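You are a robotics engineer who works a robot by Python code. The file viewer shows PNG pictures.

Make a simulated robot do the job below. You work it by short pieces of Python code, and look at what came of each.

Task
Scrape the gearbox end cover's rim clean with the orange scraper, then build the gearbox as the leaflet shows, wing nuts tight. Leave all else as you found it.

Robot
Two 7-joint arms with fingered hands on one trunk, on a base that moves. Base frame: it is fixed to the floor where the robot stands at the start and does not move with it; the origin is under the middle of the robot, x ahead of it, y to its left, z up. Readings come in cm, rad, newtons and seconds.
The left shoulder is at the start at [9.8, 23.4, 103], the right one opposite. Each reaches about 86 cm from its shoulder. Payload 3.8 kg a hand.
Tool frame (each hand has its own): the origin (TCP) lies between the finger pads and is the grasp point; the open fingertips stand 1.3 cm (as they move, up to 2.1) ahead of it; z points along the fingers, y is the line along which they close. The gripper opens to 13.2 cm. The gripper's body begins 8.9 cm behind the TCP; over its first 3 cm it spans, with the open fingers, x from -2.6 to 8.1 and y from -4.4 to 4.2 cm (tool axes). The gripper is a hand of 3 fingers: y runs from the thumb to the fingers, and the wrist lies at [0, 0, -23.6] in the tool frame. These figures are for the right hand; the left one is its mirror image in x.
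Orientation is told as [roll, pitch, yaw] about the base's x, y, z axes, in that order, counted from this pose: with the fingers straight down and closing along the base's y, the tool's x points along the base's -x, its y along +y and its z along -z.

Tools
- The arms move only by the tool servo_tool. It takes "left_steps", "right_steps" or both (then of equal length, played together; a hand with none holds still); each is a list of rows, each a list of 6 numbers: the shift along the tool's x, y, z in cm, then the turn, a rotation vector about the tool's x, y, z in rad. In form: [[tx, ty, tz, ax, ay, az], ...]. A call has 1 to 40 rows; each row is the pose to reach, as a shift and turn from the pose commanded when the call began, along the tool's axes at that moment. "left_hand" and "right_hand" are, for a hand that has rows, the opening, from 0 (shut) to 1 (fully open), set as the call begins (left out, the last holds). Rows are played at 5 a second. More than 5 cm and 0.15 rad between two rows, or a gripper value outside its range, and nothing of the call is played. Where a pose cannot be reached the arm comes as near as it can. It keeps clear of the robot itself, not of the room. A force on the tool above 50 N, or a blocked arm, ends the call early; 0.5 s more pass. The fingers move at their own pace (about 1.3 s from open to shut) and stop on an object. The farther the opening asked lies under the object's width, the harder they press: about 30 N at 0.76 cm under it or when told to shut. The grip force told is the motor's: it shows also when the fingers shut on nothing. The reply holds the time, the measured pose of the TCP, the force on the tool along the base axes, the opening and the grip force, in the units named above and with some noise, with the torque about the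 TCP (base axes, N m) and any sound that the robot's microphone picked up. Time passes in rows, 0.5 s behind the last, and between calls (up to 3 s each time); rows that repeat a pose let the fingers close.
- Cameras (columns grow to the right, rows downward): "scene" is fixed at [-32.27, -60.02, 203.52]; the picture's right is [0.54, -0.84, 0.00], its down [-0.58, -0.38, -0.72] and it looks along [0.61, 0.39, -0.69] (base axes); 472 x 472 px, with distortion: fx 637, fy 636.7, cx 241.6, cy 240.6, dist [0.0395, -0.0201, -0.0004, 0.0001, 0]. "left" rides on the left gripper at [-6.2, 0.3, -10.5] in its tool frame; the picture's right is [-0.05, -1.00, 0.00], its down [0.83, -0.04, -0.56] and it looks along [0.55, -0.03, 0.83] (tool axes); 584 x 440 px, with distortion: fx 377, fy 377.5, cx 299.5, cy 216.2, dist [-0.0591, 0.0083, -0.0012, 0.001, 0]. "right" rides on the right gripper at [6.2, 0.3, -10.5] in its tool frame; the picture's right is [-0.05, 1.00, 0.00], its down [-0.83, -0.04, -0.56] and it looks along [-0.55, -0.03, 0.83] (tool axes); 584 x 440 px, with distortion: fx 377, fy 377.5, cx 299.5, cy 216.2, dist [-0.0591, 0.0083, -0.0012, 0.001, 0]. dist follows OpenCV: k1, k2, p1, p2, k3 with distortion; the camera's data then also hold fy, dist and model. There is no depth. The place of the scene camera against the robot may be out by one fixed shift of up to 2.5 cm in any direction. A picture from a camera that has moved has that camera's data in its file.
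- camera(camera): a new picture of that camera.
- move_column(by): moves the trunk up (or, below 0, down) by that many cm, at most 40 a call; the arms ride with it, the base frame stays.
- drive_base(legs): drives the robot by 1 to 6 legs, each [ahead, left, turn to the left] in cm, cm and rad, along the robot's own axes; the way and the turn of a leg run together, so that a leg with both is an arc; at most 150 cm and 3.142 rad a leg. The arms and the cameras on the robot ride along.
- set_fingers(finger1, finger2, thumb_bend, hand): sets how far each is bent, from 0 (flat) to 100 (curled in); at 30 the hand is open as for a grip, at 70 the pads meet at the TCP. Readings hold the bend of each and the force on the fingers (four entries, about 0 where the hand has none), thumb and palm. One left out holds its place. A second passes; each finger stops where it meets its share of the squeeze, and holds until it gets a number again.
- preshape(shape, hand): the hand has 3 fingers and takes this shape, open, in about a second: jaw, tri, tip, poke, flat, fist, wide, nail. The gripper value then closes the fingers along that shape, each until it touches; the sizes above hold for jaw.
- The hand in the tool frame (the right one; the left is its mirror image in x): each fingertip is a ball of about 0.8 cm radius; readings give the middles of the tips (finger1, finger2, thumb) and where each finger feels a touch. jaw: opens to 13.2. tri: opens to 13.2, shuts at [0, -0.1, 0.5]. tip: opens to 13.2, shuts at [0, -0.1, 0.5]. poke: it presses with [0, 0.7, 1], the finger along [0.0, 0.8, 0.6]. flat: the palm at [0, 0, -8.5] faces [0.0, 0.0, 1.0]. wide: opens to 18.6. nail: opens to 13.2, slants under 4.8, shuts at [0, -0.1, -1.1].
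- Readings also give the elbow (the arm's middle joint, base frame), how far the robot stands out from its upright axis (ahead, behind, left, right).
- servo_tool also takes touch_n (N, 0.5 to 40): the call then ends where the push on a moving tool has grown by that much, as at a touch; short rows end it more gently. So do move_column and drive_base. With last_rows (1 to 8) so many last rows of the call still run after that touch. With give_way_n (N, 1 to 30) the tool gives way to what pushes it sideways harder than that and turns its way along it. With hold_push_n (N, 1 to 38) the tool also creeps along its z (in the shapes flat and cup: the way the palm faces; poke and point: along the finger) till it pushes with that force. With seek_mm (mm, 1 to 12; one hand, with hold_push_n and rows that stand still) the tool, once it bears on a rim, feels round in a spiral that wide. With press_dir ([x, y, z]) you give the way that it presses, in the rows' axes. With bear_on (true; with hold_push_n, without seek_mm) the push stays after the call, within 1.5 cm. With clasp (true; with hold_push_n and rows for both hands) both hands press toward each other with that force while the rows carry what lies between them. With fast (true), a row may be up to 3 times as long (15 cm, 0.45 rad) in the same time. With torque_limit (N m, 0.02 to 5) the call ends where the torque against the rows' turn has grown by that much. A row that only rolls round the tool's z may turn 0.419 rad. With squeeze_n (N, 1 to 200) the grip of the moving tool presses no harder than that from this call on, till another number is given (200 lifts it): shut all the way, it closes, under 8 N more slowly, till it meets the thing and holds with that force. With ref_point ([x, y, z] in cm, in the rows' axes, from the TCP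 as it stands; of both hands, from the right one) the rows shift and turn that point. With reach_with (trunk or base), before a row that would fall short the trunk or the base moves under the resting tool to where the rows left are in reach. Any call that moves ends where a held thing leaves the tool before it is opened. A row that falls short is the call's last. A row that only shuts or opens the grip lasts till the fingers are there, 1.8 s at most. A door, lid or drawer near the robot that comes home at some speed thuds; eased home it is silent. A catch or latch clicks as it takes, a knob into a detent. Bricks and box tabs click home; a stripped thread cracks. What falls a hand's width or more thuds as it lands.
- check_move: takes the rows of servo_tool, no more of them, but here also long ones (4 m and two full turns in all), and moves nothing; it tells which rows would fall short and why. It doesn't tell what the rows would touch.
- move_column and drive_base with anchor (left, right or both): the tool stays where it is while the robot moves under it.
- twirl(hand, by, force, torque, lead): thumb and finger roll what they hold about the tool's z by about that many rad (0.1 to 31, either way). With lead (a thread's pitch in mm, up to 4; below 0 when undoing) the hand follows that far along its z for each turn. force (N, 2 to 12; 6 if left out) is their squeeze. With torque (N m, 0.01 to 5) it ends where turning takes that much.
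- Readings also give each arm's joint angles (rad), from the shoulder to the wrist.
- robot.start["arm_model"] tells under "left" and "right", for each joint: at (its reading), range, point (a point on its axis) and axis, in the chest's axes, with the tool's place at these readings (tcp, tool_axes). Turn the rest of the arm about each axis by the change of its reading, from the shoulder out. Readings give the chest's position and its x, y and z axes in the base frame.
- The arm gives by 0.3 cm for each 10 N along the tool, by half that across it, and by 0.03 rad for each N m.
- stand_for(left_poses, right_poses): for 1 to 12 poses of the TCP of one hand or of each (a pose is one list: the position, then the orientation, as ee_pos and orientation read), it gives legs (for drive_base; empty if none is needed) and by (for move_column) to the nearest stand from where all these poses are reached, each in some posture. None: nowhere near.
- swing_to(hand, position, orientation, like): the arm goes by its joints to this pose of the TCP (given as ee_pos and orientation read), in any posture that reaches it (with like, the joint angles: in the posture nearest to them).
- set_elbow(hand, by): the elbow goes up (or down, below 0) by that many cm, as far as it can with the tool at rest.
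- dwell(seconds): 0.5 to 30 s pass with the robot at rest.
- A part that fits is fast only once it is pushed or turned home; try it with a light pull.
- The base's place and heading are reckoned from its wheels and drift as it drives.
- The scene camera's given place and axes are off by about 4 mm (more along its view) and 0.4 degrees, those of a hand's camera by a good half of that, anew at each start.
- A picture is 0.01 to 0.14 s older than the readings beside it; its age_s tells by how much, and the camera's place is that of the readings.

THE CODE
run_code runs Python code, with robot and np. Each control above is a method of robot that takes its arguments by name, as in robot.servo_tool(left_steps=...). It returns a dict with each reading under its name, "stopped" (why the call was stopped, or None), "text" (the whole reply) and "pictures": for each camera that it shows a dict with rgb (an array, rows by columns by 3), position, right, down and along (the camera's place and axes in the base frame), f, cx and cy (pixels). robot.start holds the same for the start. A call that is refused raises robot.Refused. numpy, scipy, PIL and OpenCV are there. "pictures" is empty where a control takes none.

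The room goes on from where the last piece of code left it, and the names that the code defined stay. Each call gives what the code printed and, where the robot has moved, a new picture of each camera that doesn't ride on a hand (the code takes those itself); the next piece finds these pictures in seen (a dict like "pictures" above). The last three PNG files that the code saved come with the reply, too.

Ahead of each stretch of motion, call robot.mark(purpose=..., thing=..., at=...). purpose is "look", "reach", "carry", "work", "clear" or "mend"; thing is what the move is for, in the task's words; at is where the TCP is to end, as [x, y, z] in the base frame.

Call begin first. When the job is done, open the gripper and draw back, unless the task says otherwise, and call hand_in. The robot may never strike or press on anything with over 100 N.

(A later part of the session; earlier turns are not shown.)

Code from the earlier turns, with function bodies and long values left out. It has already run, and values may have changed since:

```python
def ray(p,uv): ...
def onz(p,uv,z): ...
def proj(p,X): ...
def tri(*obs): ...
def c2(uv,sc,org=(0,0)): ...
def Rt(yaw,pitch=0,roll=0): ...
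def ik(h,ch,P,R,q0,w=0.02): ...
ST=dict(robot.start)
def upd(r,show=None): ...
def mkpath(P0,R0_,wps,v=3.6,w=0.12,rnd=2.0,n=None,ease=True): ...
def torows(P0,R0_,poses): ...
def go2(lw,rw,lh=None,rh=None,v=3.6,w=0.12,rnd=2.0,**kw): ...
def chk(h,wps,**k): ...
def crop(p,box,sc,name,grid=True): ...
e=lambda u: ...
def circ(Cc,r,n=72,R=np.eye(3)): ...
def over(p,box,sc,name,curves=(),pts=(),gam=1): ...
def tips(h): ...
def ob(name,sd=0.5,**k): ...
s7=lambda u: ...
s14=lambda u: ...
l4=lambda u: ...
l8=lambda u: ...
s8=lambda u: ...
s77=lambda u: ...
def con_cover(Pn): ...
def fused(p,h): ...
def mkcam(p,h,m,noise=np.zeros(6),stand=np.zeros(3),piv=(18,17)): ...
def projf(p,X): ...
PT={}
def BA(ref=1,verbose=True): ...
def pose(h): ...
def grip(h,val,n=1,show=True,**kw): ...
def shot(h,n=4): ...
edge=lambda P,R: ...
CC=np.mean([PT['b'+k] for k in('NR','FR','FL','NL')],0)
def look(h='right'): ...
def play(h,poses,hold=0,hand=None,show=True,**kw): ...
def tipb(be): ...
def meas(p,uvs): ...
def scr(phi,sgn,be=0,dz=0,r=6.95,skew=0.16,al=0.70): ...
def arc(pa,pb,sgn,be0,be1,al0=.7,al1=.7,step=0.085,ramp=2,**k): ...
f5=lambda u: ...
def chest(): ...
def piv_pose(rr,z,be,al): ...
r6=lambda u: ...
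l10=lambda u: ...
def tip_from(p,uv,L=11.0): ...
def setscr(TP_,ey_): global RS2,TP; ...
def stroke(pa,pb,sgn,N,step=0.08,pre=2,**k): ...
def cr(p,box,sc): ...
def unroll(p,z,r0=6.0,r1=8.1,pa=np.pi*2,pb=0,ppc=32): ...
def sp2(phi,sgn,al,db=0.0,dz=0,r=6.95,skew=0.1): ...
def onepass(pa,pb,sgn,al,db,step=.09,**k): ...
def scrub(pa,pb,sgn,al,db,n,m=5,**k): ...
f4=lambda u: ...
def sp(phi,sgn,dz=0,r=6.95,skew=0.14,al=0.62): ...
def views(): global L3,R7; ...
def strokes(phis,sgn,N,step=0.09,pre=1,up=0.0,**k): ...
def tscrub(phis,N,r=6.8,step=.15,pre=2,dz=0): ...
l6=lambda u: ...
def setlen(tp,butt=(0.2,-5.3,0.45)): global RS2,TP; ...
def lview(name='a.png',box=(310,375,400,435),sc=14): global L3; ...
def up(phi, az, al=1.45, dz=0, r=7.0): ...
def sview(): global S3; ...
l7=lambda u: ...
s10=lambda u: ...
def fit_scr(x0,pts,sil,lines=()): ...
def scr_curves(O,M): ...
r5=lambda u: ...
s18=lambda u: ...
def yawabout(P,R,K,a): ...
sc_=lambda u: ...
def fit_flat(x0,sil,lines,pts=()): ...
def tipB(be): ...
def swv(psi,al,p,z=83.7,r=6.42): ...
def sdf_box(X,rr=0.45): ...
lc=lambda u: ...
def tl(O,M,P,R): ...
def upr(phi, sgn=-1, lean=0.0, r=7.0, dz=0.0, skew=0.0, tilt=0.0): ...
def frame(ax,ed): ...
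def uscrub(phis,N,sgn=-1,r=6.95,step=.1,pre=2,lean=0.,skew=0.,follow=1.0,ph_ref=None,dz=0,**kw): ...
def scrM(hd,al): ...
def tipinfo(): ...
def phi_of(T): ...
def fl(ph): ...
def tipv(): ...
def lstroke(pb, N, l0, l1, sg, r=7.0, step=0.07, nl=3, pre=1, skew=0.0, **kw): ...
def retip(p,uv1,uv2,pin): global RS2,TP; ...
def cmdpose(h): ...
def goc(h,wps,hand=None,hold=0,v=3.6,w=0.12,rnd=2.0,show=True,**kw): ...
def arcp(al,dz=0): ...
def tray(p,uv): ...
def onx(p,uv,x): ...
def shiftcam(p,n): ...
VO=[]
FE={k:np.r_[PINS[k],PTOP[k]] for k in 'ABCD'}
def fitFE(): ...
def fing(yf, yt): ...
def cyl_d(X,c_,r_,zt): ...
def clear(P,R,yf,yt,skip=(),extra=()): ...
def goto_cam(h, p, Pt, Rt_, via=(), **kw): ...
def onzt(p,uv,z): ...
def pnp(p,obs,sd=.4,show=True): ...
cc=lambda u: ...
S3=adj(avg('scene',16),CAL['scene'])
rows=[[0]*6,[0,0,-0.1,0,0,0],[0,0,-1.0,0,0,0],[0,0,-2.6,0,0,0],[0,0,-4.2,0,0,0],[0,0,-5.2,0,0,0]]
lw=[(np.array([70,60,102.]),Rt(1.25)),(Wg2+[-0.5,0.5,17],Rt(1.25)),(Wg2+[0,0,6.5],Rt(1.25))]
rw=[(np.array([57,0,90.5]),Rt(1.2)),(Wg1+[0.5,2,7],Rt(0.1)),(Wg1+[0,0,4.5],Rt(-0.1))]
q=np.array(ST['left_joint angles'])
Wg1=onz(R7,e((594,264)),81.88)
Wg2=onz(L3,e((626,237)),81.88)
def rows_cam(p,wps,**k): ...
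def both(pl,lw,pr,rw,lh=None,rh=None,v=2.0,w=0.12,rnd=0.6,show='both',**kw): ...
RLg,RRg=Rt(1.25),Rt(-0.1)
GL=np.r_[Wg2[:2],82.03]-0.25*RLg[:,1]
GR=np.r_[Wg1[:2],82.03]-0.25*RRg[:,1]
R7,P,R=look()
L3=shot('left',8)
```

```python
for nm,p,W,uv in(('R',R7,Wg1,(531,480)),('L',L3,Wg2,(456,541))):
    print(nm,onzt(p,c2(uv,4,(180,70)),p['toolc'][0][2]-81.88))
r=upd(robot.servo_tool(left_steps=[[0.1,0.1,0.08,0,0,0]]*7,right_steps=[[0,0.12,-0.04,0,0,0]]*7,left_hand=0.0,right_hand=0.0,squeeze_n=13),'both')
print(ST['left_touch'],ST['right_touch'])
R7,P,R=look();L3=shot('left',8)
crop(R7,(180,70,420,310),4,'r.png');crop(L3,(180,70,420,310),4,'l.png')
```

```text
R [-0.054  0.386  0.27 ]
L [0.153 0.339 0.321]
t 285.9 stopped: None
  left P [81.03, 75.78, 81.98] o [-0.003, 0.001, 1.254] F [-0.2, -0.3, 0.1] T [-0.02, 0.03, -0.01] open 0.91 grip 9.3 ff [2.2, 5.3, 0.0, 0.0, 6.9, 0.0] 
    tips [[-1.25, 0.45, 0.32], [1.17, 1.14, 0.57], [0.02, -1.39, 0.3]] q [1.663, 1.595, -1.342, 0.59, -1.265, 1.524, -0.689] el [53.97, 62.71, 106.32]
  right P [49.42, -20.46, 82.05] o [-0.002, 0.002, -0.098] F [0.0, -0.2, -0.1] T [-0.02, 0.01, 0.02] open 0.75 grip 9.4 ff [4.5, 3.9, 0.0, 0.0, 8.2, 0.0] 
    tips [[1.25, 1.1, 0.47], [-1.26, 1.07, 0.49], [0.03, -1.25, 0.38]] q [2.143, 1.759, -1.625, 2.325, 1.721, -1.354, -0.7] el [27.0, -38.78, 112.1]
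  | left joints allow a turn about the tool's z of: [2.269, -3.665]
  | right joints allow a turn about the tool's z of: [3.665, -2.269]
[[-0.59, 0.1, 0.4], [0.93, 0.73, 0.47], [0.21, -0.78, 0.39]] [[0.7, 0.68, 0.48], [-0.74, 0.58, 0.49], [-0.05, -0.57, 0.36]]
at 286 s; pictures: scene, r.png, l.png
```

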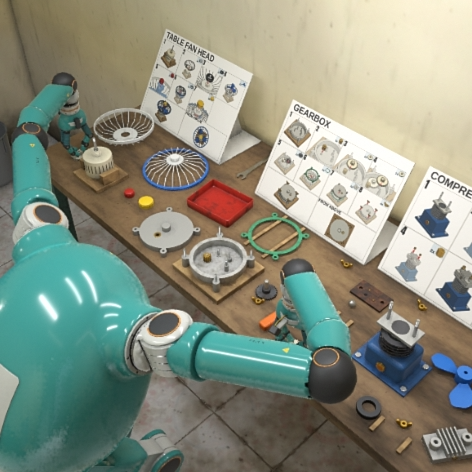

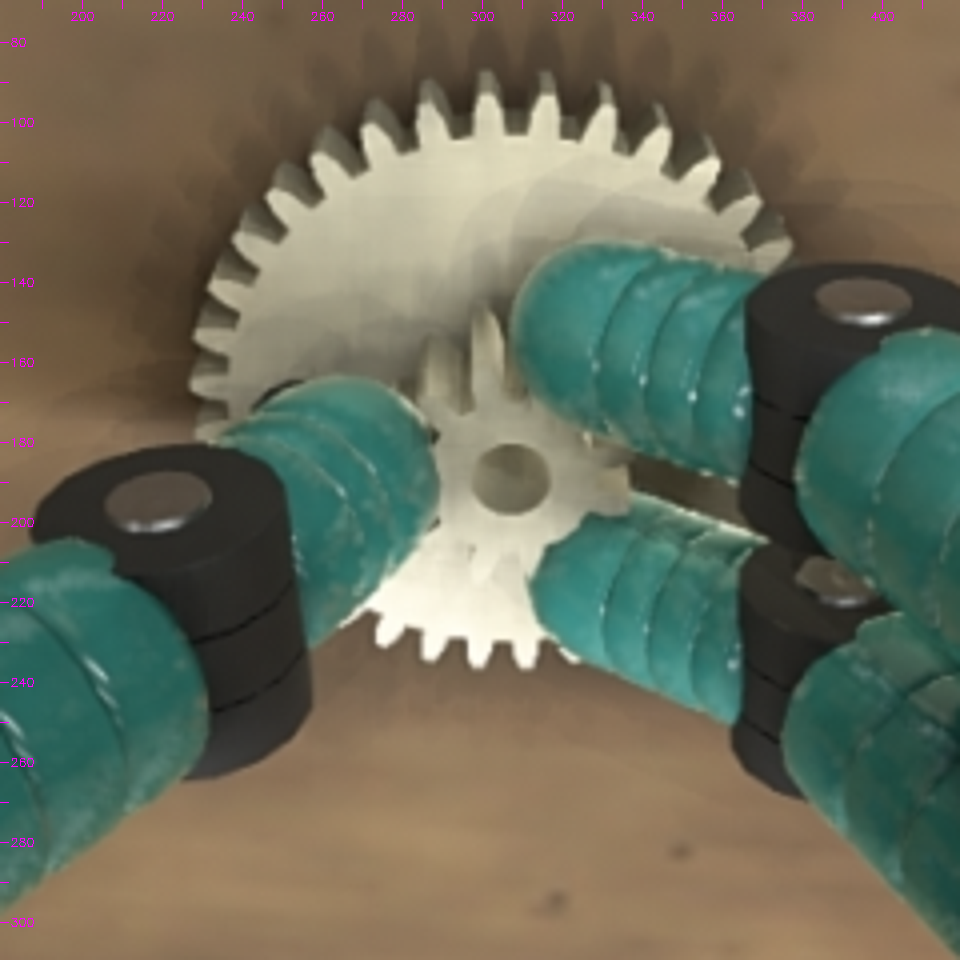

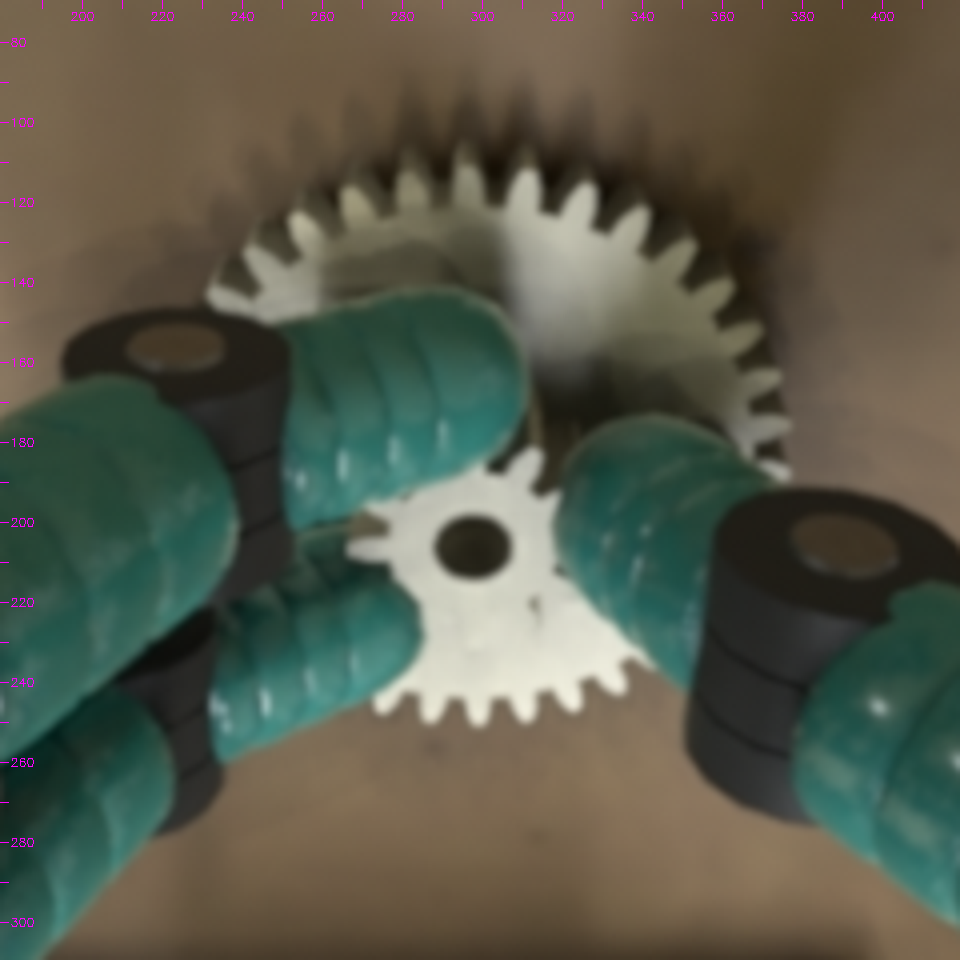

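```python
P,R=R7['toolc'];PL,RL=L3['toolc']
zR=P[2]-81.88;zL=PL[2]-81.88
BOR=onzt(R7,c2((511,479),4,(180,70)),zR);BOL=onzt(L3,c2((473,546),4,(180,70)),zL);print(BOR,BOL)
RB=Rt(-1.0);PhB=FE['B']+[0,0,1.3]-RB@(BOR+[0,0,1.88])
rw=[(P+[0,0,4],R),(P+[3,7,8],Rt(-0.3)),(PhB+[-1,-2.5,2.3],Rt(-0.9)),(PhB,RB)]
lw=[(PL+[0,0,6],RL),(PL+[-1.5,0.5,19],RL),(np.array([73,60,102.]),Rt(1.4)),(np.array([68,33,97.]),Rt(1.7))]
robot.mark(purpose='carry',thing='white gears',at=(PhB-[0,0,3.4]).tolist())
r=both(L3,lw,R7,rw,v=3.8,w=0.12,rnd=1.5)
print(ST['left_touch'],ST['right_touch'])
R7,P,R=look();over(R7,(0,0,584,440),2,'r.png',[circ(P+R@BOR,.33),circ(P+R@(BOR+[0,0,1.15]),2.85)],pts=list(FE.values()));print(P-PhB)
L3=shot('left',8);PL,RL=L3['toolc'];over(L3,(0,0,584,440),2,'l.png',[circ(PL+RL@BOL,.33),circ(PL+RL@(BOL+[0,0,1.15]),2.85)])
```

```text
[-0.017  0.222  0.236] [0.121 0.198 0.203]
t 287.4 stopped: None
  left P [80.04, 75.86, 95.21] o [-0.001, 0.003, 1.252] F [-0.5, -0.5, 0.6] T [0.0, 0.0, -0.01] open 0.72 grip 12.7 ff [3.5, 8.8, 0.0, 0.1, 10.5, 0.0] 
    tips [[-1.23, 0.36, 0.4], [1.17, 1.14, 0.57], [0.09, -1.29, 0.4]] q [2.122, 1.496, -1.426, 0.243, -1.557, 1.813, -0.867] el [56.89, 58.34, 111.65]
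  right P [51.27, -16.07, 88.84] o [-0.005, 0.001, -0.236] F [-0.4, 0.0, -0.5] T [0.0, 0.02, -0.01] open 0.78 grip 9.2 ff [4.6, 4.2, 0.0, 0.0, 8.5, 0.1] 
    tips [[1.25, 1.1, 0.47], [-1.26, 1.07, 0.49], [0.03, -1.25, 0.38]] q [2.272, 1.634, -1.496, 2.285, 1.885, -1.504, -0.436] el [30.61, -37.28, 113.61]
  | left hand out of reach, approached as far as the arm can: row 5 (row 5: the arm is stretched; short by 2.5 cm and 0.0 rad)
  | left joints allow a turn about the tool's z of: [2.094, -3.84]
  | right joints allow a turn about the tool's z of: [3.491, -2.443]
[[-0.59, 0.25, 0.39], [0.89, 0.69, 0.51], [0.22, -0.82, 0.41]] [[0.69, 0.65, 0.46], [-0.79, 0.59, 0.51], [-0.04, -0.58, 0.39]]
[-13.22  -26.418   0.948]
at 287 s; pictures: scene, r.png, l.png
```

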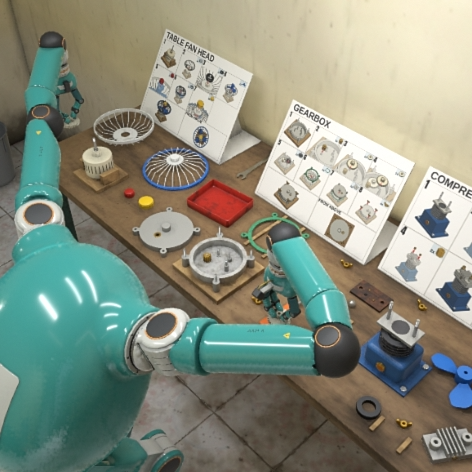

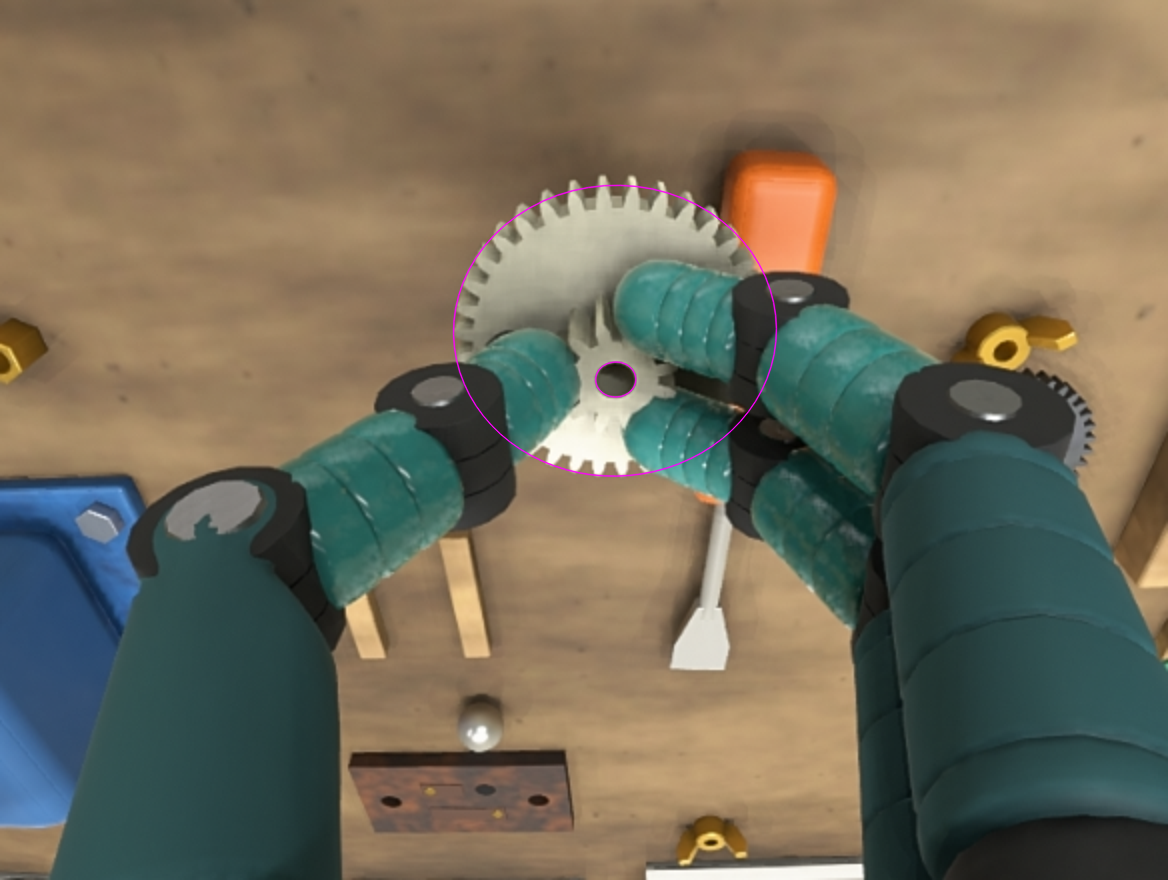

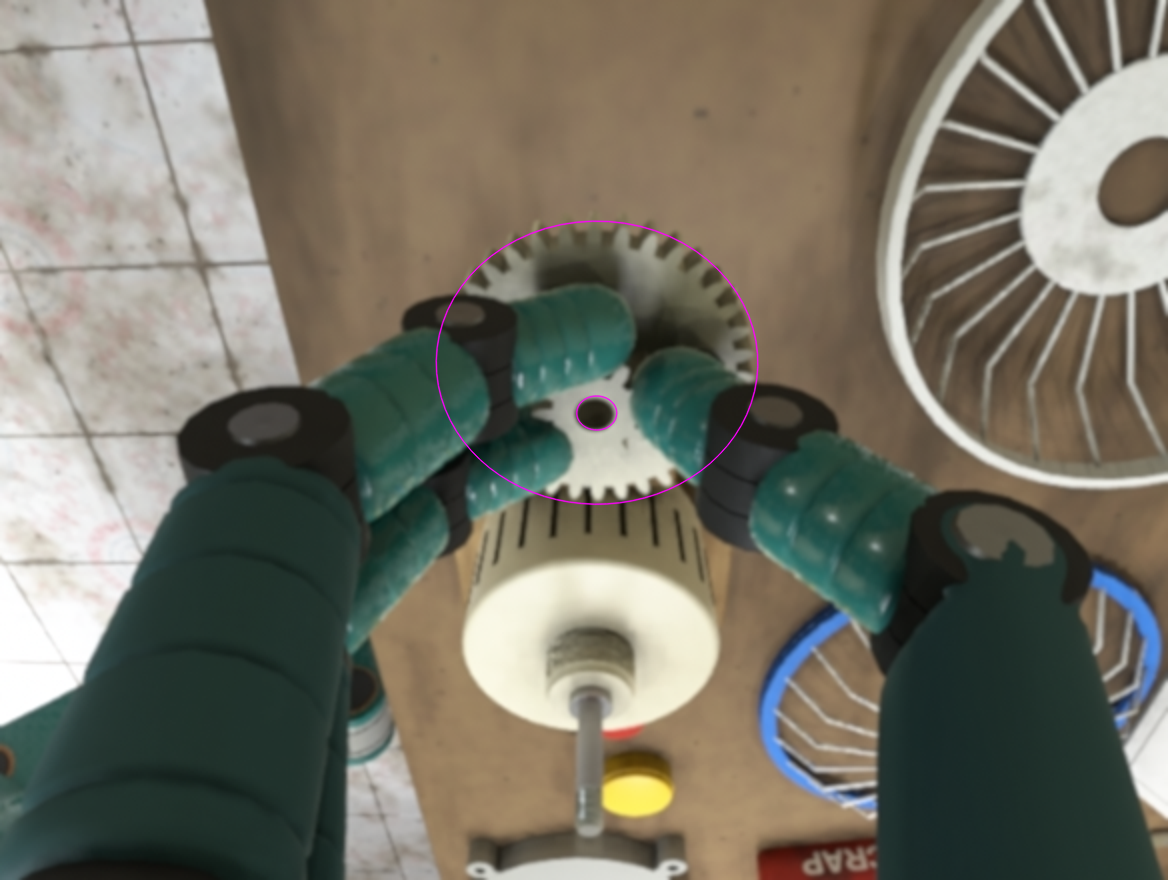

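```python
Sh,er=tri((L3,e((590,825))),(S3,c2((428,205),11,(55,120))));print(Sh,er)
rw=[(P+[4,7,1.2],Rt(-0.5)),(PhB+[-1,-2.5,2.3],Rt(-0.9)),(PhB,RB)]
lw=[(np.array([73,74,96.5]),RL),(np.array([66.5,64,98.]),Rt(1.35)),(np.array([66,48,98.]),Rt(1.5)),(np.array([67,33,97.]),Rt(1.7))]
c_=chk('left',lw)
if 'every row' in c_['text']:
    r=both(L3,lw,R7,rw,v=3.8,w=0.12,rnd=1.5)
    R7,P,R=look();over(R7,(0,0,584,440),2,'r.png',[circ(P+R@BOR,.33),circ(P+R@(BOR+[0,0,1.15]),2.85)],pts=list(FE.values()));print(P-PhB)
```

```text
[75.968 62.265 94.22 ] [0.04, 0.04]
every row is in reach
left fingertips at the last pose, as now bent (base frame): [[66.3, 34.1, 96.5], [65.9, 31.7, 96.4], [68.2, 33.2, 96.5]]
t 291.1 stopped: None
  left P [66.95, 32.95, 97.13] o [0.002, 0.004, 1.701] F [-0.1, 0.0, -0.7] T [0.02, 0.01, -0.01] open 0.68 grip 13.1 ff [3.0, 9.9, 0.0, 0.0, 11.2, 0.1] 
    tips [[-1.23, 0.36, 0.4], [1.17, 1.14, 0.57], [-0.02, -1.32, 0.32]] q [2.19, 1.56, -1.189, 2.014, -1.162, 1.768, 1.37] el [55.2, 59.56, 113.37]
  right P [64.55, 10.55, 87.79] o [0.011, 0.003, -0.996] F [0.1, -1.1, 0.1] T [0.02, 0.0, -0.01] open 0.78 grip 9.3 ff [4.5, 4.4, 0.0, 0.0, 8.3, 0.0] 
    tips [[1.25, 1.1, 0.47], [-1.26, 1.07, 0.49], [0.03, -1.25, 0.38]] q [2.407, 0.682, -1.566, 1.665, 1.909, -1.398, 0.646] el [51.44, -16.39, 115.08]
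  | left joints allow a turn about the tool's z of: [4.363, -1.571]
  | right joints allow a turn about the tool's z of: [2.793, -3.665]
[ 0.054  0.245 -0.135]
at 291 s; pictures: scene, r.png
```

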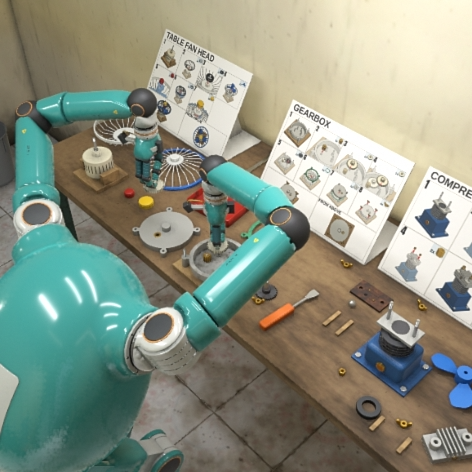

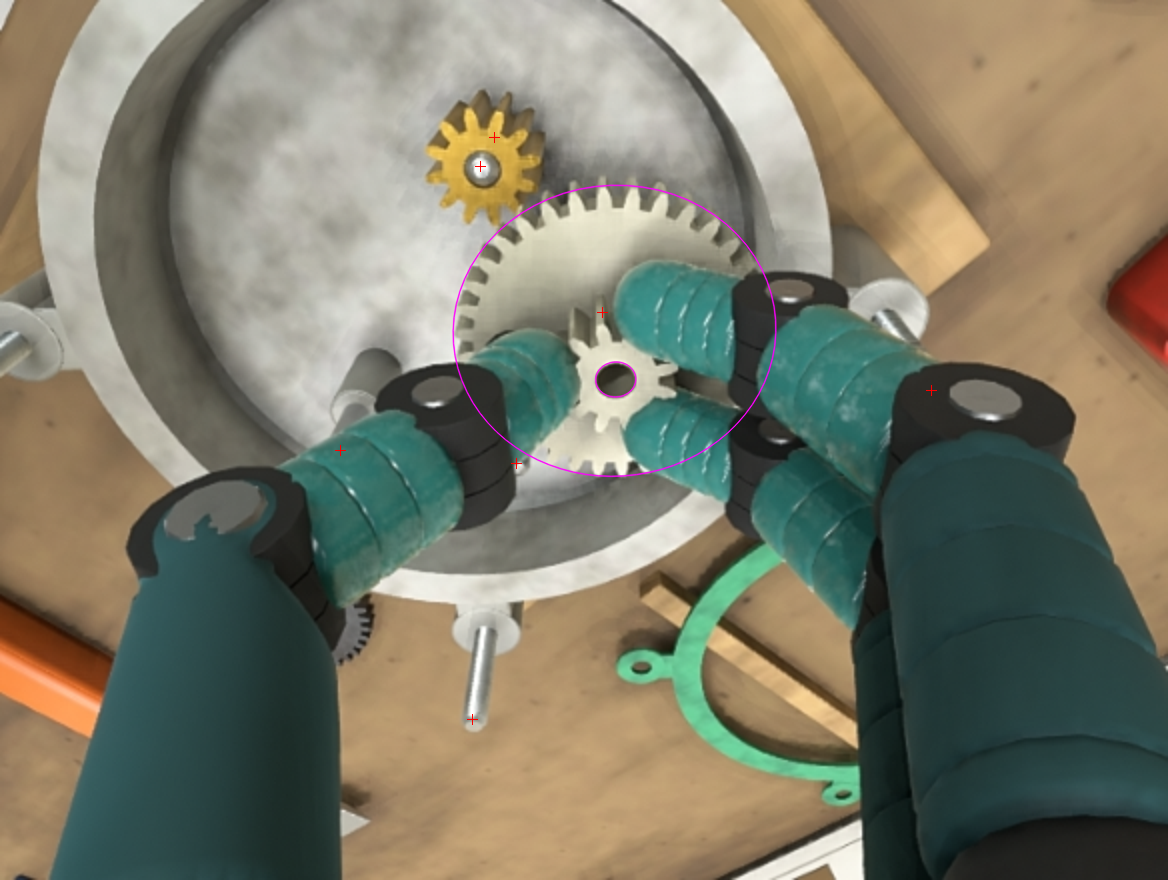

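```python
def insert(h,Q,bb,pin,zseat,Rw,N=6,extra=0.35,gap=0.25,dz=0.3,thing='',**kw):
    P,R=Q['toolc'];B0=P+R@bb;print('offset',B0-pin)
    zs=[pin[2]+gap+0.5*(B0[2]-pin[2]-gap),pin[2]+gap]+list(np.arange(pin[2]+gap-dz*.6,zseat-extra,-dz))
    pp=[(np.r_[pin[:2],z]-Rw@bb,Rw) for z in zs]
    robot.mark(purpose='work',thing=thing,at=(np.r_[pin[:2],zseat]-Rw@bb).tolist())
    r_=upd(robot.servo_tool(**{h+'_steps':torows(P,R,pp)},touch_n=N,**kw),h)
    P2,R2=pose(h);print('bottom now',P2+R2@bb,[l for l in r_['text'].split('\n') if 'sound' in l or 'hear' in l]);return r_
Q=pnp(R7,dict(A=e((482,169)),sFR=e((474,724)),C=e((520,466))))
r=insert('right',Q,BOR+[0,0,1.88],FE['B'],82.27,RB,thing='first white gear')
R7,P,R=look();crop(R7,(180,70,420,310),4,'r.png');print(ST['right_touch'])
```

```text
pnp [-0.064 -0.008 -0.092  0.001  0.    -0.001] res px [ 0.4 -0.   0.4 -0.4 -0.8  0.3]
offset [0.007 0.254 1.075]
t 293.6 stopped: None
  right P [64.54, 10.29, 84.74] o [-0.003, 0.003, -0.997] F [-0.4, 0.3, 3.7] T [-0.01, 0.05, 0.0] open 0.78 grip 12.6 ff [7.4, 5.9, 0.0, 0.0, 14.2, 0.0] 
    tips [[1.08, 1.0, 0.45], [-1.19, 1.02, 0.43], [0.03, -1.25, 0.38]] q [2.377, 0.667, -1.611, 1.672, 1.883, -1.349, 0.649] el [51.89, -16.19, 114.1]
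  | right joints allow a turn about the tool's z of: [2.793, -3.665]
bottom now [64.657 10.405 82.586] []
[[0.8, 0.59, 0.5], [-0.77, 0.51, 0.41], [-0.02, -0.69, 0.62]]
at 294 s; pictures: scene, r.png
```

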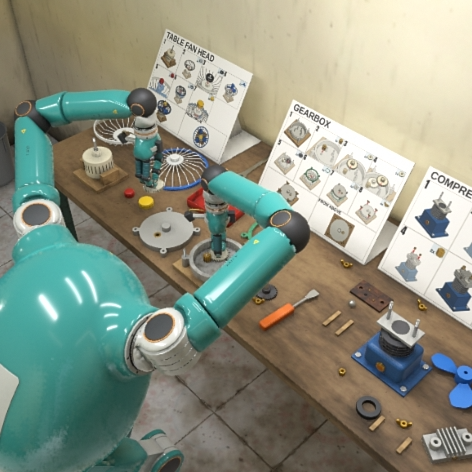

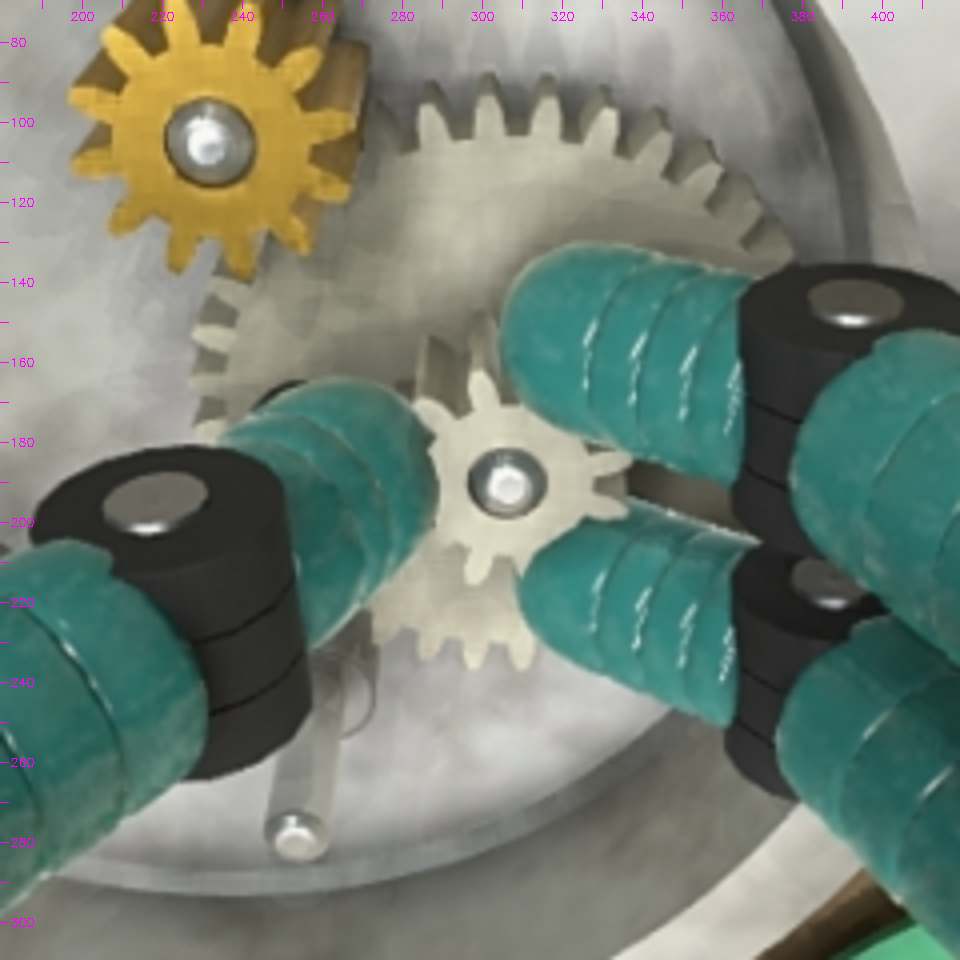

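```python
def height_on_axis(p,uv,top_uv,k):
    o,d_=ray(p,top_uv);T=o+d_*((FE[k]-o)@d_)
    zs=np.linspace(80,88,801);X=np.c_[np.tile(T[:2],(801,1)),zs];er=np.linalg.norm(projf(p,X)-uv,axis=1);i=er.argmin();return round(zs[i]-T[2],2),round(er[i],1)
for (p,o_),sh in zip(VO[:4],(dict(B=(338,280),A=(437,52),C=(133,318),D=(59,108)),dict(B=(368,232),C=(139,368)),dict(B=(393,322),C=(122,305)),dict(B=(314,302),A=(449,94),C=(117,297),D=(82,65)))):
    c0=proj(p,np.r_[CC[:2]+[1,0],85]).astype(int);org=(c0[0]-70,max(0,c0[1]-55))
    print({k:height_on_axis(p,c2(u,4,org),o_[k],k) for k,u in sh.items()})
crop(R7,(270,150,350,230),12,'a.png')
print(ST['right_contact_force'],ST['right_finger forces'])
```

```text
{'B': (np.float64(-2.02), np.float64(0.4)), 'A': (np.float64(-2.12), np.float64(0.5)), 'C': (np.float64(-1.96), np.float64(0.2)), 'D': (np.float64(-1.37), np.float64(0.0))}
{'B': (np.float64(-2.03), np.float64(0.5)), 'C': (np.float64(-2.1), np.float64(0.0))}
{'B': (np.float64(-2.15), np.float64(0.2)), 'C': (np.float64(-1.87), np.float64(0.5))}
{'B': (np.float64(-2.07), np.float64(0.2)), 'A': (np.float64(-2.09), np.float64(0.3)), 'C': (np.float64(-1.98), np.float64(0.1)), 'D': (np.float64(-1.54), np.float64(0.1))}
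[-0.4, 0.3, 3.7] [7.4, 5.9, 0.0, 0.0, 14.2, 0.0]
at 294 s; pictures: a.png
```

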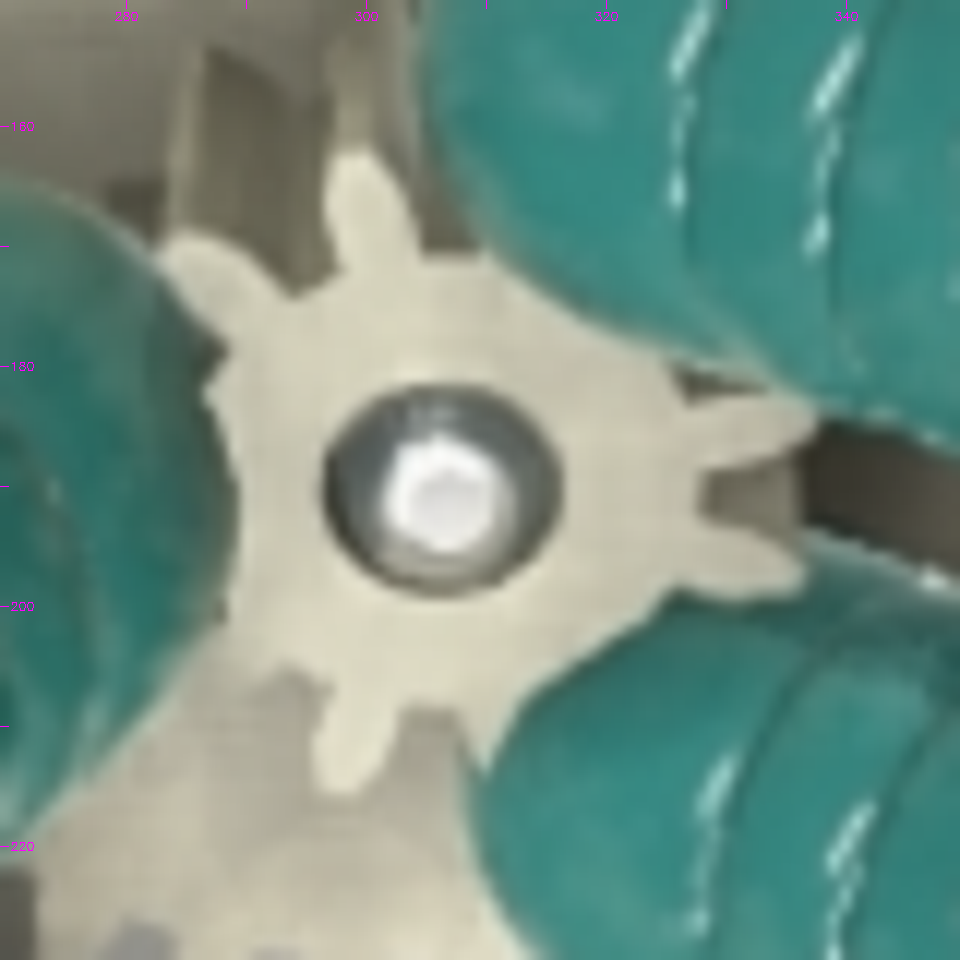

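```python
z0=pose('right')[0][2]
r=upd(robot.servo_tool(right_steps=[[0]*6]*4,hold_push_n=10),'right');print(z0,pose('right')[0][2])
R7,P,R=look();crop(R7,(270,150,350,230),8,'a.png')
robot.mark(purpose='clear',thing='first white gear',at=(P+[0,0,5]).tolist())
rows=[[0,0,-0.25,0,0,0],[0,0,-0.45,0,0,0],[0,0,-1.2,0,0,0],[0,0,-2.8,0,0,0],[0,0,-4.4,0,0,0],[0,0,-5.4,0,0,0]]
r=upd(robot.servo_tool(right_steps=rows,right_hand=0.12),'right')
R7,P,R=look();over(R7,(180,30,420,270),4,'r.png',pts=[FE['A'],FE['B'],FE['C'],FE['D']])
```

```text
t 294.7 stopped: None
  right P [64.54, 10.3, 84.73] o [-0.002, 0.003, -0.997] F [0.3, 0.1, 8.8] T [-0.02, 0.01, 0.01] open 0.78 grip 12.8 ff [8.6, 6.6, 0.1, 0.1, 18.3, 0.0] 
    tips [[1.18, 0.93, 0.45], [-1.19, 1.02, 0.43], [0.03, -1.25, 0.38]] q [2.375, 0.667, -1.609, 1.672, 1.881, -1.351, 0.651] el [51.9, -16.15, 113.98]
  | right joints allow a turn about the tool's z of: [2.793, -3.665]
84.7028294823896 84.6922290531824
t 296.3 stopped: None
  right P [64.4, 10.34, 89.63] o [-0.002, 0.003, -0.997] F [-0.5, 0.0, -0.5] T [0.01, 0.02, -0.01] open 1.6 grip 0.0 ff [0.0, 0.1, 0.0, 0.0, 0.0, 0.1] 
    tips [[1.2, 1.51, 0.54], [-1.25, 1.49, 0.46], [0.05, -1.77, 0.35]] q [2.435, 0.689, -1.546, 1.642, 1.946, -1.443, 0.627] el [51.11, -16.49, 116.17]
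  | right joints allow a turn about the tool's z of: [2.793, -3.665]
at 296 s; pictures: scene, a.png, r.png
```

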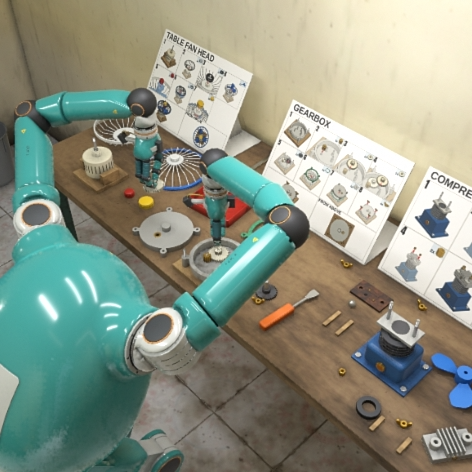

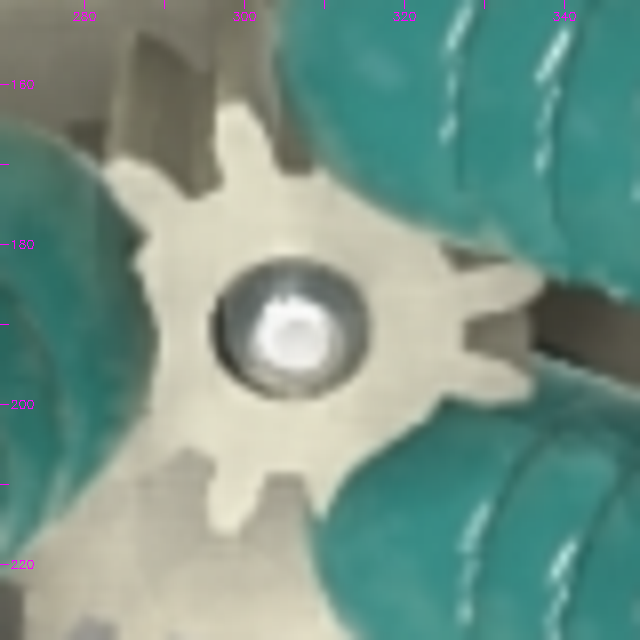

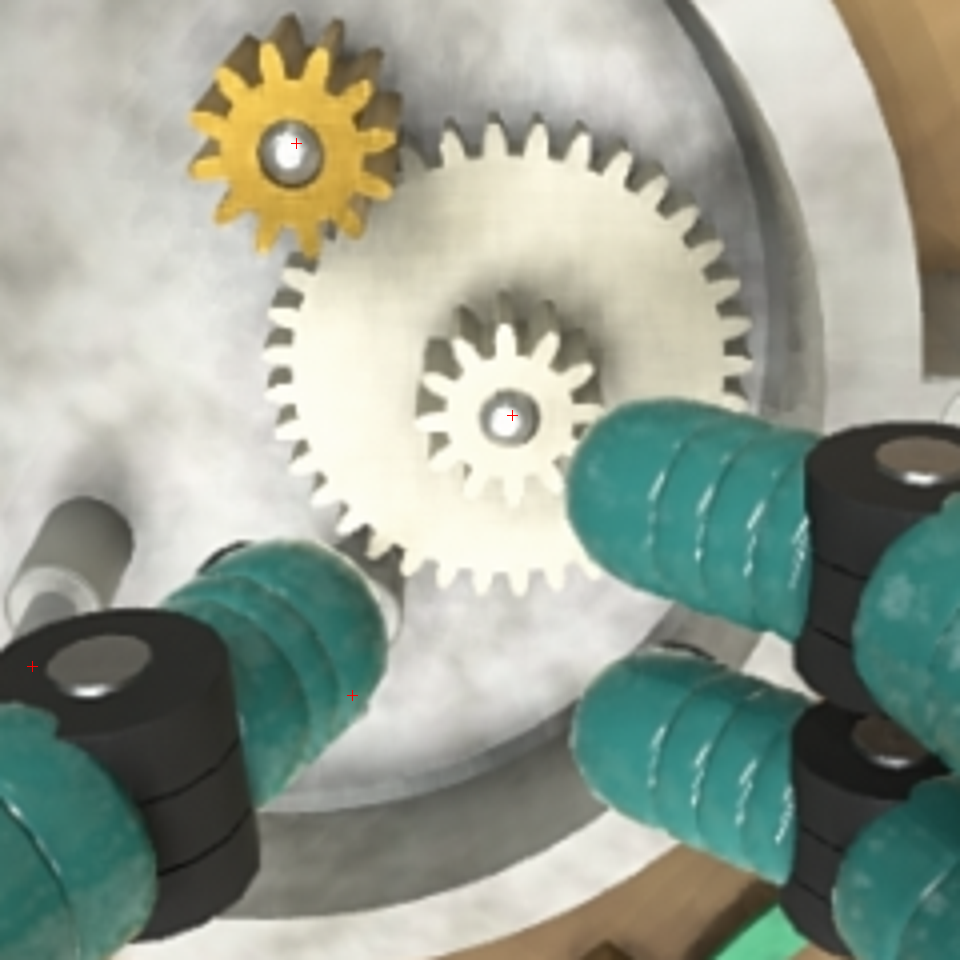

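```python
L3=shot('left',6);PL,RL=L3['toolc'];P,R=R7['toolc']
Og=onz(S3,c2((373,279),9,(225,250)),84.37);print(Og)
RC=Rt(2.0);PhC=FE['C']+[0,0,1.3]-RC@(BOL+[0,0,1.88])
lw=[(PhC+[0.6,8,4.5],Rt(1.95)),(PhC+[0,1,2.2],RC),(PhC,RC)]
rw=[(P+[-1,-6,1.5],Rt(-0.6)),(Og+[0,0,5.5],Rt(0.4)),(Og+[0,0,3.0],Rt(0.5))]
chk('left',lw)
robot.mark(purpose='carry',thing='second white gear',at=(PhC-[0,0,3.3]).tolist())
r=both(L3,lw,R7,rw,rh=0.27,v=3.4,w=0.13,rnd=1.5)
L3=shot('left',10);PL,RL=L3['toolc'];over(L3,(0,0,584,440),2,'l.png',[circ(PL+RL@BOL,.33),circ(PL+RL@(BOL+[0,0,1.15]),2.85)],pts=list(FE.values()));print(PL-PhC)
R7,P,R=look();over(R7,(0,0,584,440),2,'r.png',[circ(Og,.5),circ(np.r_[Og[:2],80.75],2.85)])
```

```text
[61.877 -6.134 84.37 ]
left hand would fall short: row 6, 7, 8, 9, 10 (row 6: the arm would meet the other arm; short by 2.4 cm and 0.035 rad; the last pose is in reach with the trunk moved by -25.0 cm; with reach_with the robot looks for a place from which the rows are in reach)
left fingertips at the last pose, as now bent (base frame): [[63.7, 8.1, 88.0], [64.0, 5.6, 88.0], [65.8, 7.7, 88.0]]
t 299.6 stopped: None
  left P [64.52, 7.31, 88.55] o [-0.005, -0.005, 2.002] F [0.0, 0.4, -0.1] T [0.01, 0.0, 0.0] open 0.73 grip 12.9 ff [2.6, 11.0, 0.0, 0.1, 12.2, 0.0] 
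    tips [[-1.18, 0.51, 0.44], [1.21, 1.16, 0.44], [0.03, -1.27, 0.46]] q [2.253, 0.791, -1.361, 1.735, -1.339, 1.574, 2.103] el [64.46, 37.03, 111.45]
  right P [62.07, -6.01, 87.41] o [-0.003, 0.003, 0.501] F [0.8, -0.2, -0.1] T [-0.03, 0.0, -0.03] open 3.58 grip 0.0 ff [0.0, 0.0, 0.1, 0.0, 0.0, 0.0] 
    tips [[1.19, 2.56, 0.5], [-1.2, 2.48, 0.5], [-0.04, -2.67, 0.38]] q [2.225, 1.145, -1.445, 1.923, 1.822, -1.511, -1.045] el [44.5, -30.04, 112.54]
  | left joints allow a turn about the tool's z of: [5.061, -0.873]
  | right joints allow a turn about the tool's z of: [4.363, -1.92]
[-0.225  0.285 -0.105]
at 300 s; pictures: scene, l.png, r.png
```

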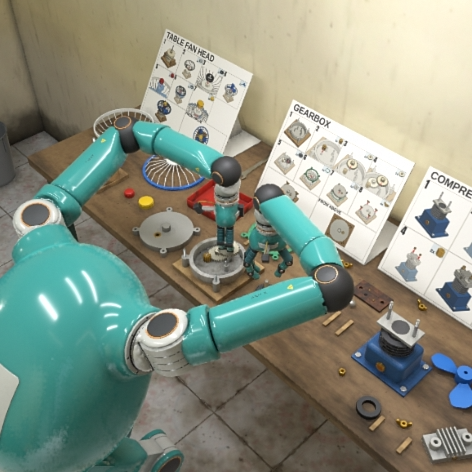

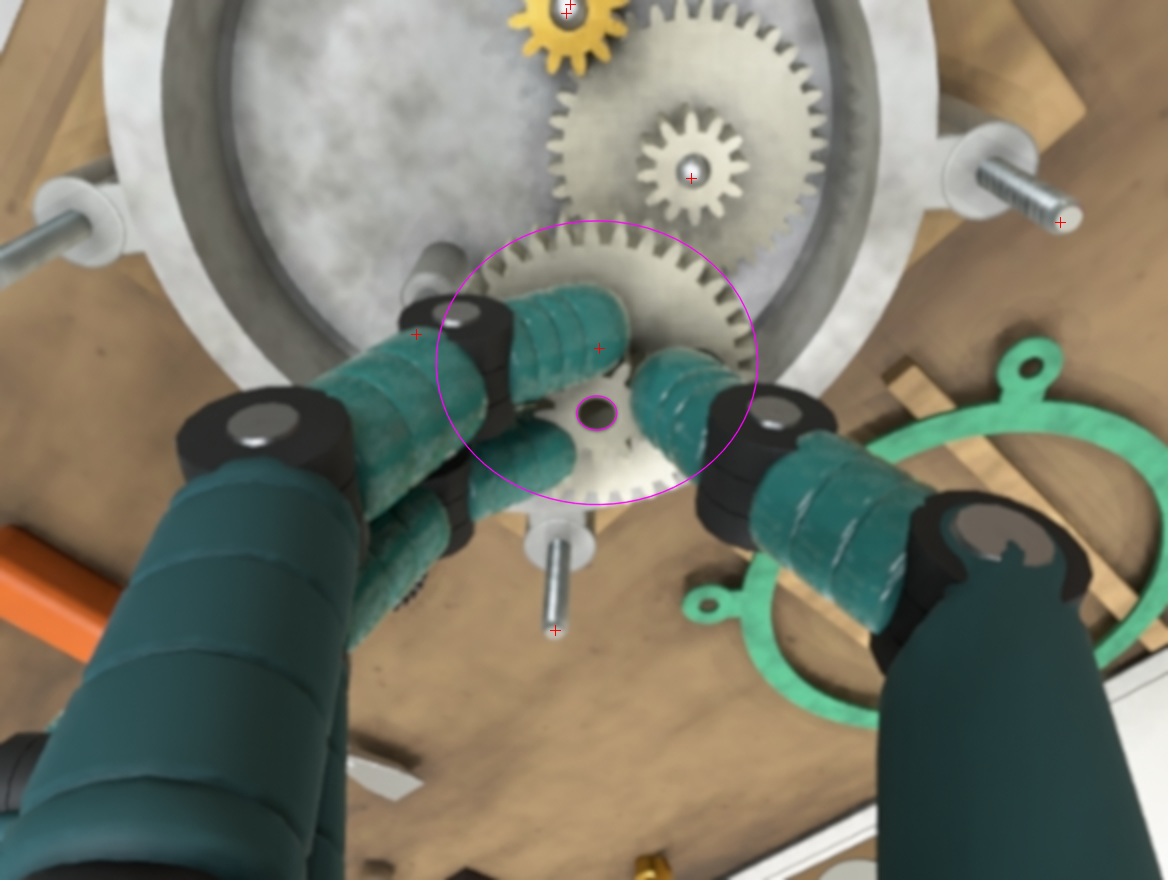

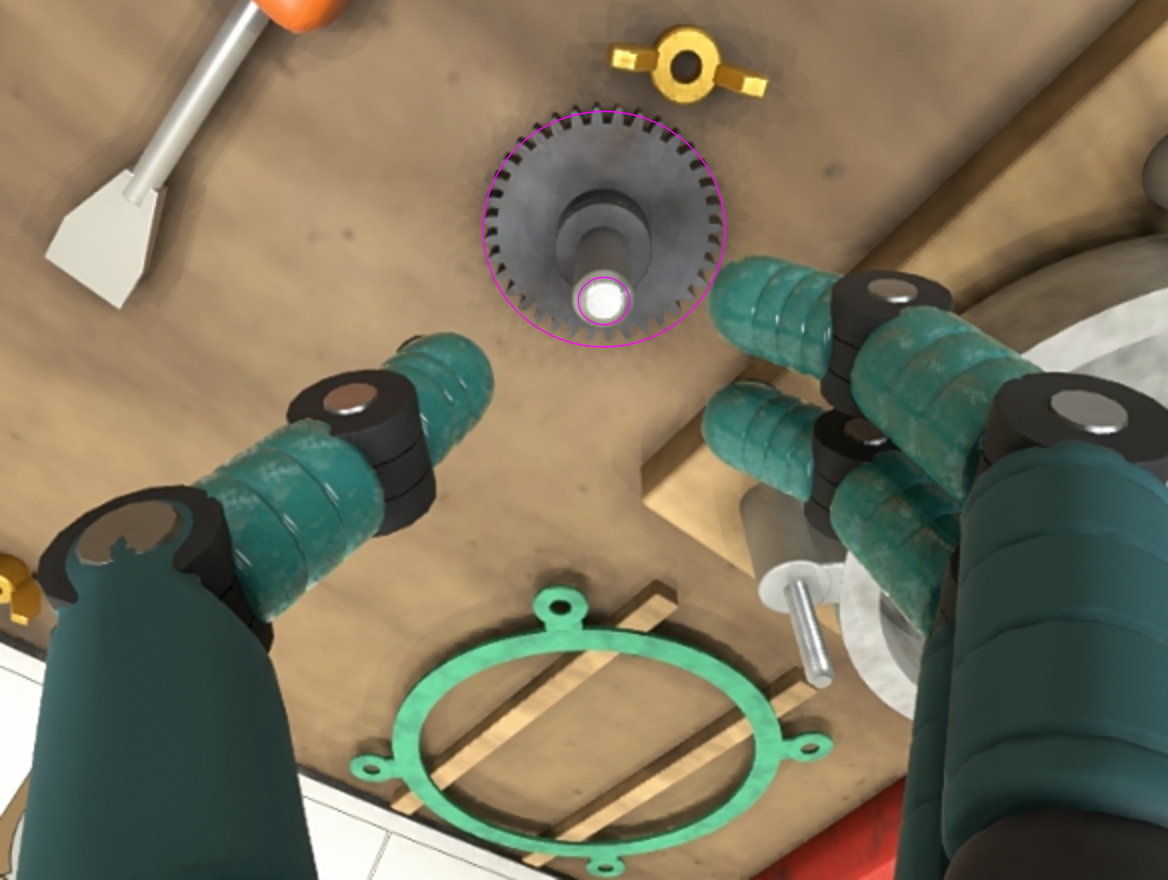

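```python
RG1=R7;LC1=L3
Q=pnp(L3,dict(A=e((568,11)),B=e((692,171)),sFL=e((1069,217)),sFR=e((555,633))))
r=insert('left',Q,BOL+[0,0,1.88],FE['C'],83.3,RC,thing='second white gear',extra=0.5)
L3=shot('left',8);crop(L3,(180,70,420,310),4,'l.png');print(ST['left_touch'])
```

```text
pnp [ 0.016 -0.098 -0.127  0.002  0.001 -0.002] res px [-0.4 -1.7  0.6  1.8 -0.6  0.4  0.7 -0.5]
offset [-0.207  0.201  1.066]
t 301.0 stopped: stopped in row 5 (left hand): the force on the tool changed by as much as was asked; the commanded pose now lies on the row's line, as far along as the tool got
  left P [64.62, 6.95, 87.76] o [-0.005, -0.003, 2.0] F [0.3, -0.5, 1.4] T [0.0, -0.02, 0.0] open 0.76 grip 12.9 ff [2.5, 11.3, 0.1, 0.0, 12.4, 0.0] 
    tips [[-1.18, 0.51, 0.44], [1.21, 1.16, 0.44], [0.03, -1.27, 0.46]] q [2.238, 0.778, -1.37, 1.723, -1.354, 1.564, 2.098] el [64.71, 36.8, 110.82]
  | left joints allow a turn about the tool's z of: [5.061, -0.873]
  | stopped in row 5 (left hand): the force on the tool changed by as much as was asked; the commanded pose now lies on the row's line, as far along as the tool got
bottom now [64.461  6.777 85.612] []
[[-0.6, 0.19, 0.38], [0.89, 0.71, 0.43], [0.17, -0.78, 0.39]]
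at 301 s; pictures: scene, l.png
```

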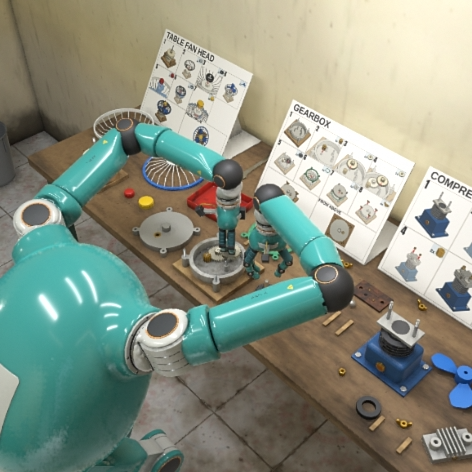

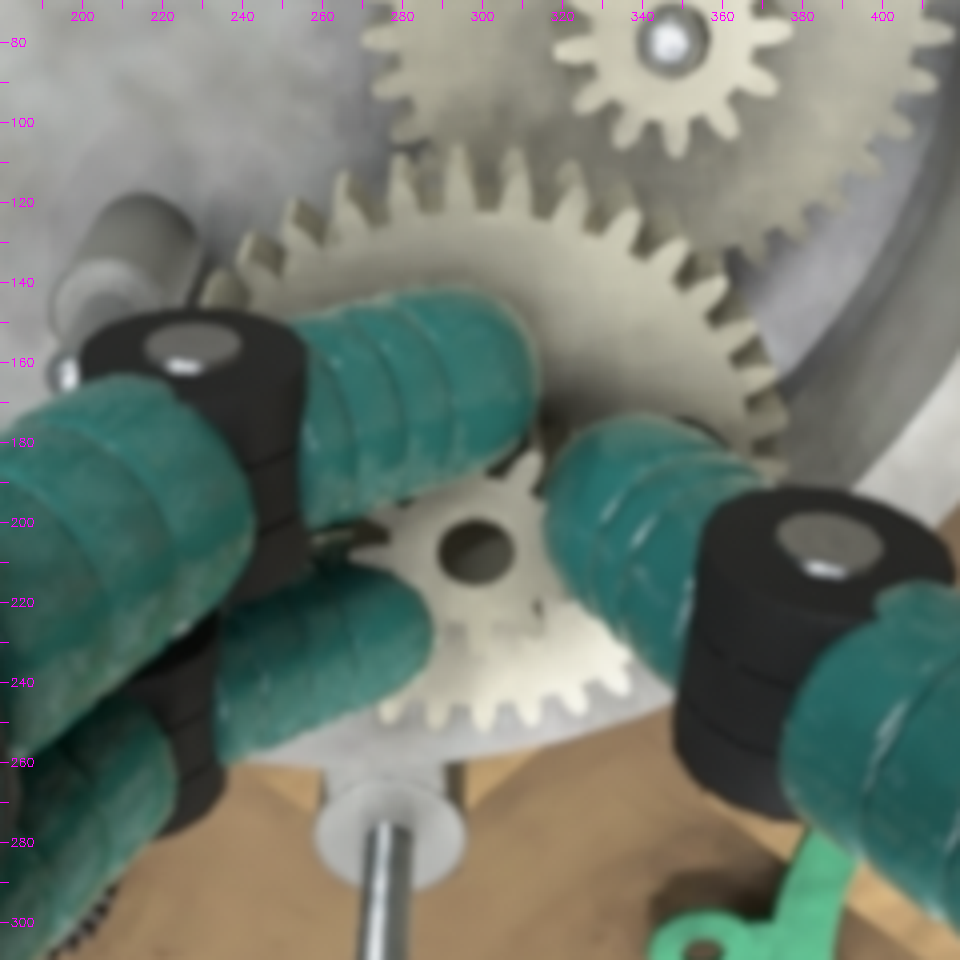

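```python
L3=shot('left',16);LC2=L3;PL,RL=L3['toolc']
over(L3,(0,0,584,440),2,'l.png',[circ(PL+RL@BOL,.33),circ(PL+RL@(BOL+[0,0,1.15]),2.85),circ(PL+RL@(BOL+[0,0,1.88]),2.85),circ(np.r_[FE['D'][:2],84.22],.6),circ(CC,6.5),circ(CC,7.6)]+[circ(PT[k],1.05) for k in('bFL','bFR','bNR')],pts=list(FE.values()))
```

```text
at 301 s; pictures: l.png
```

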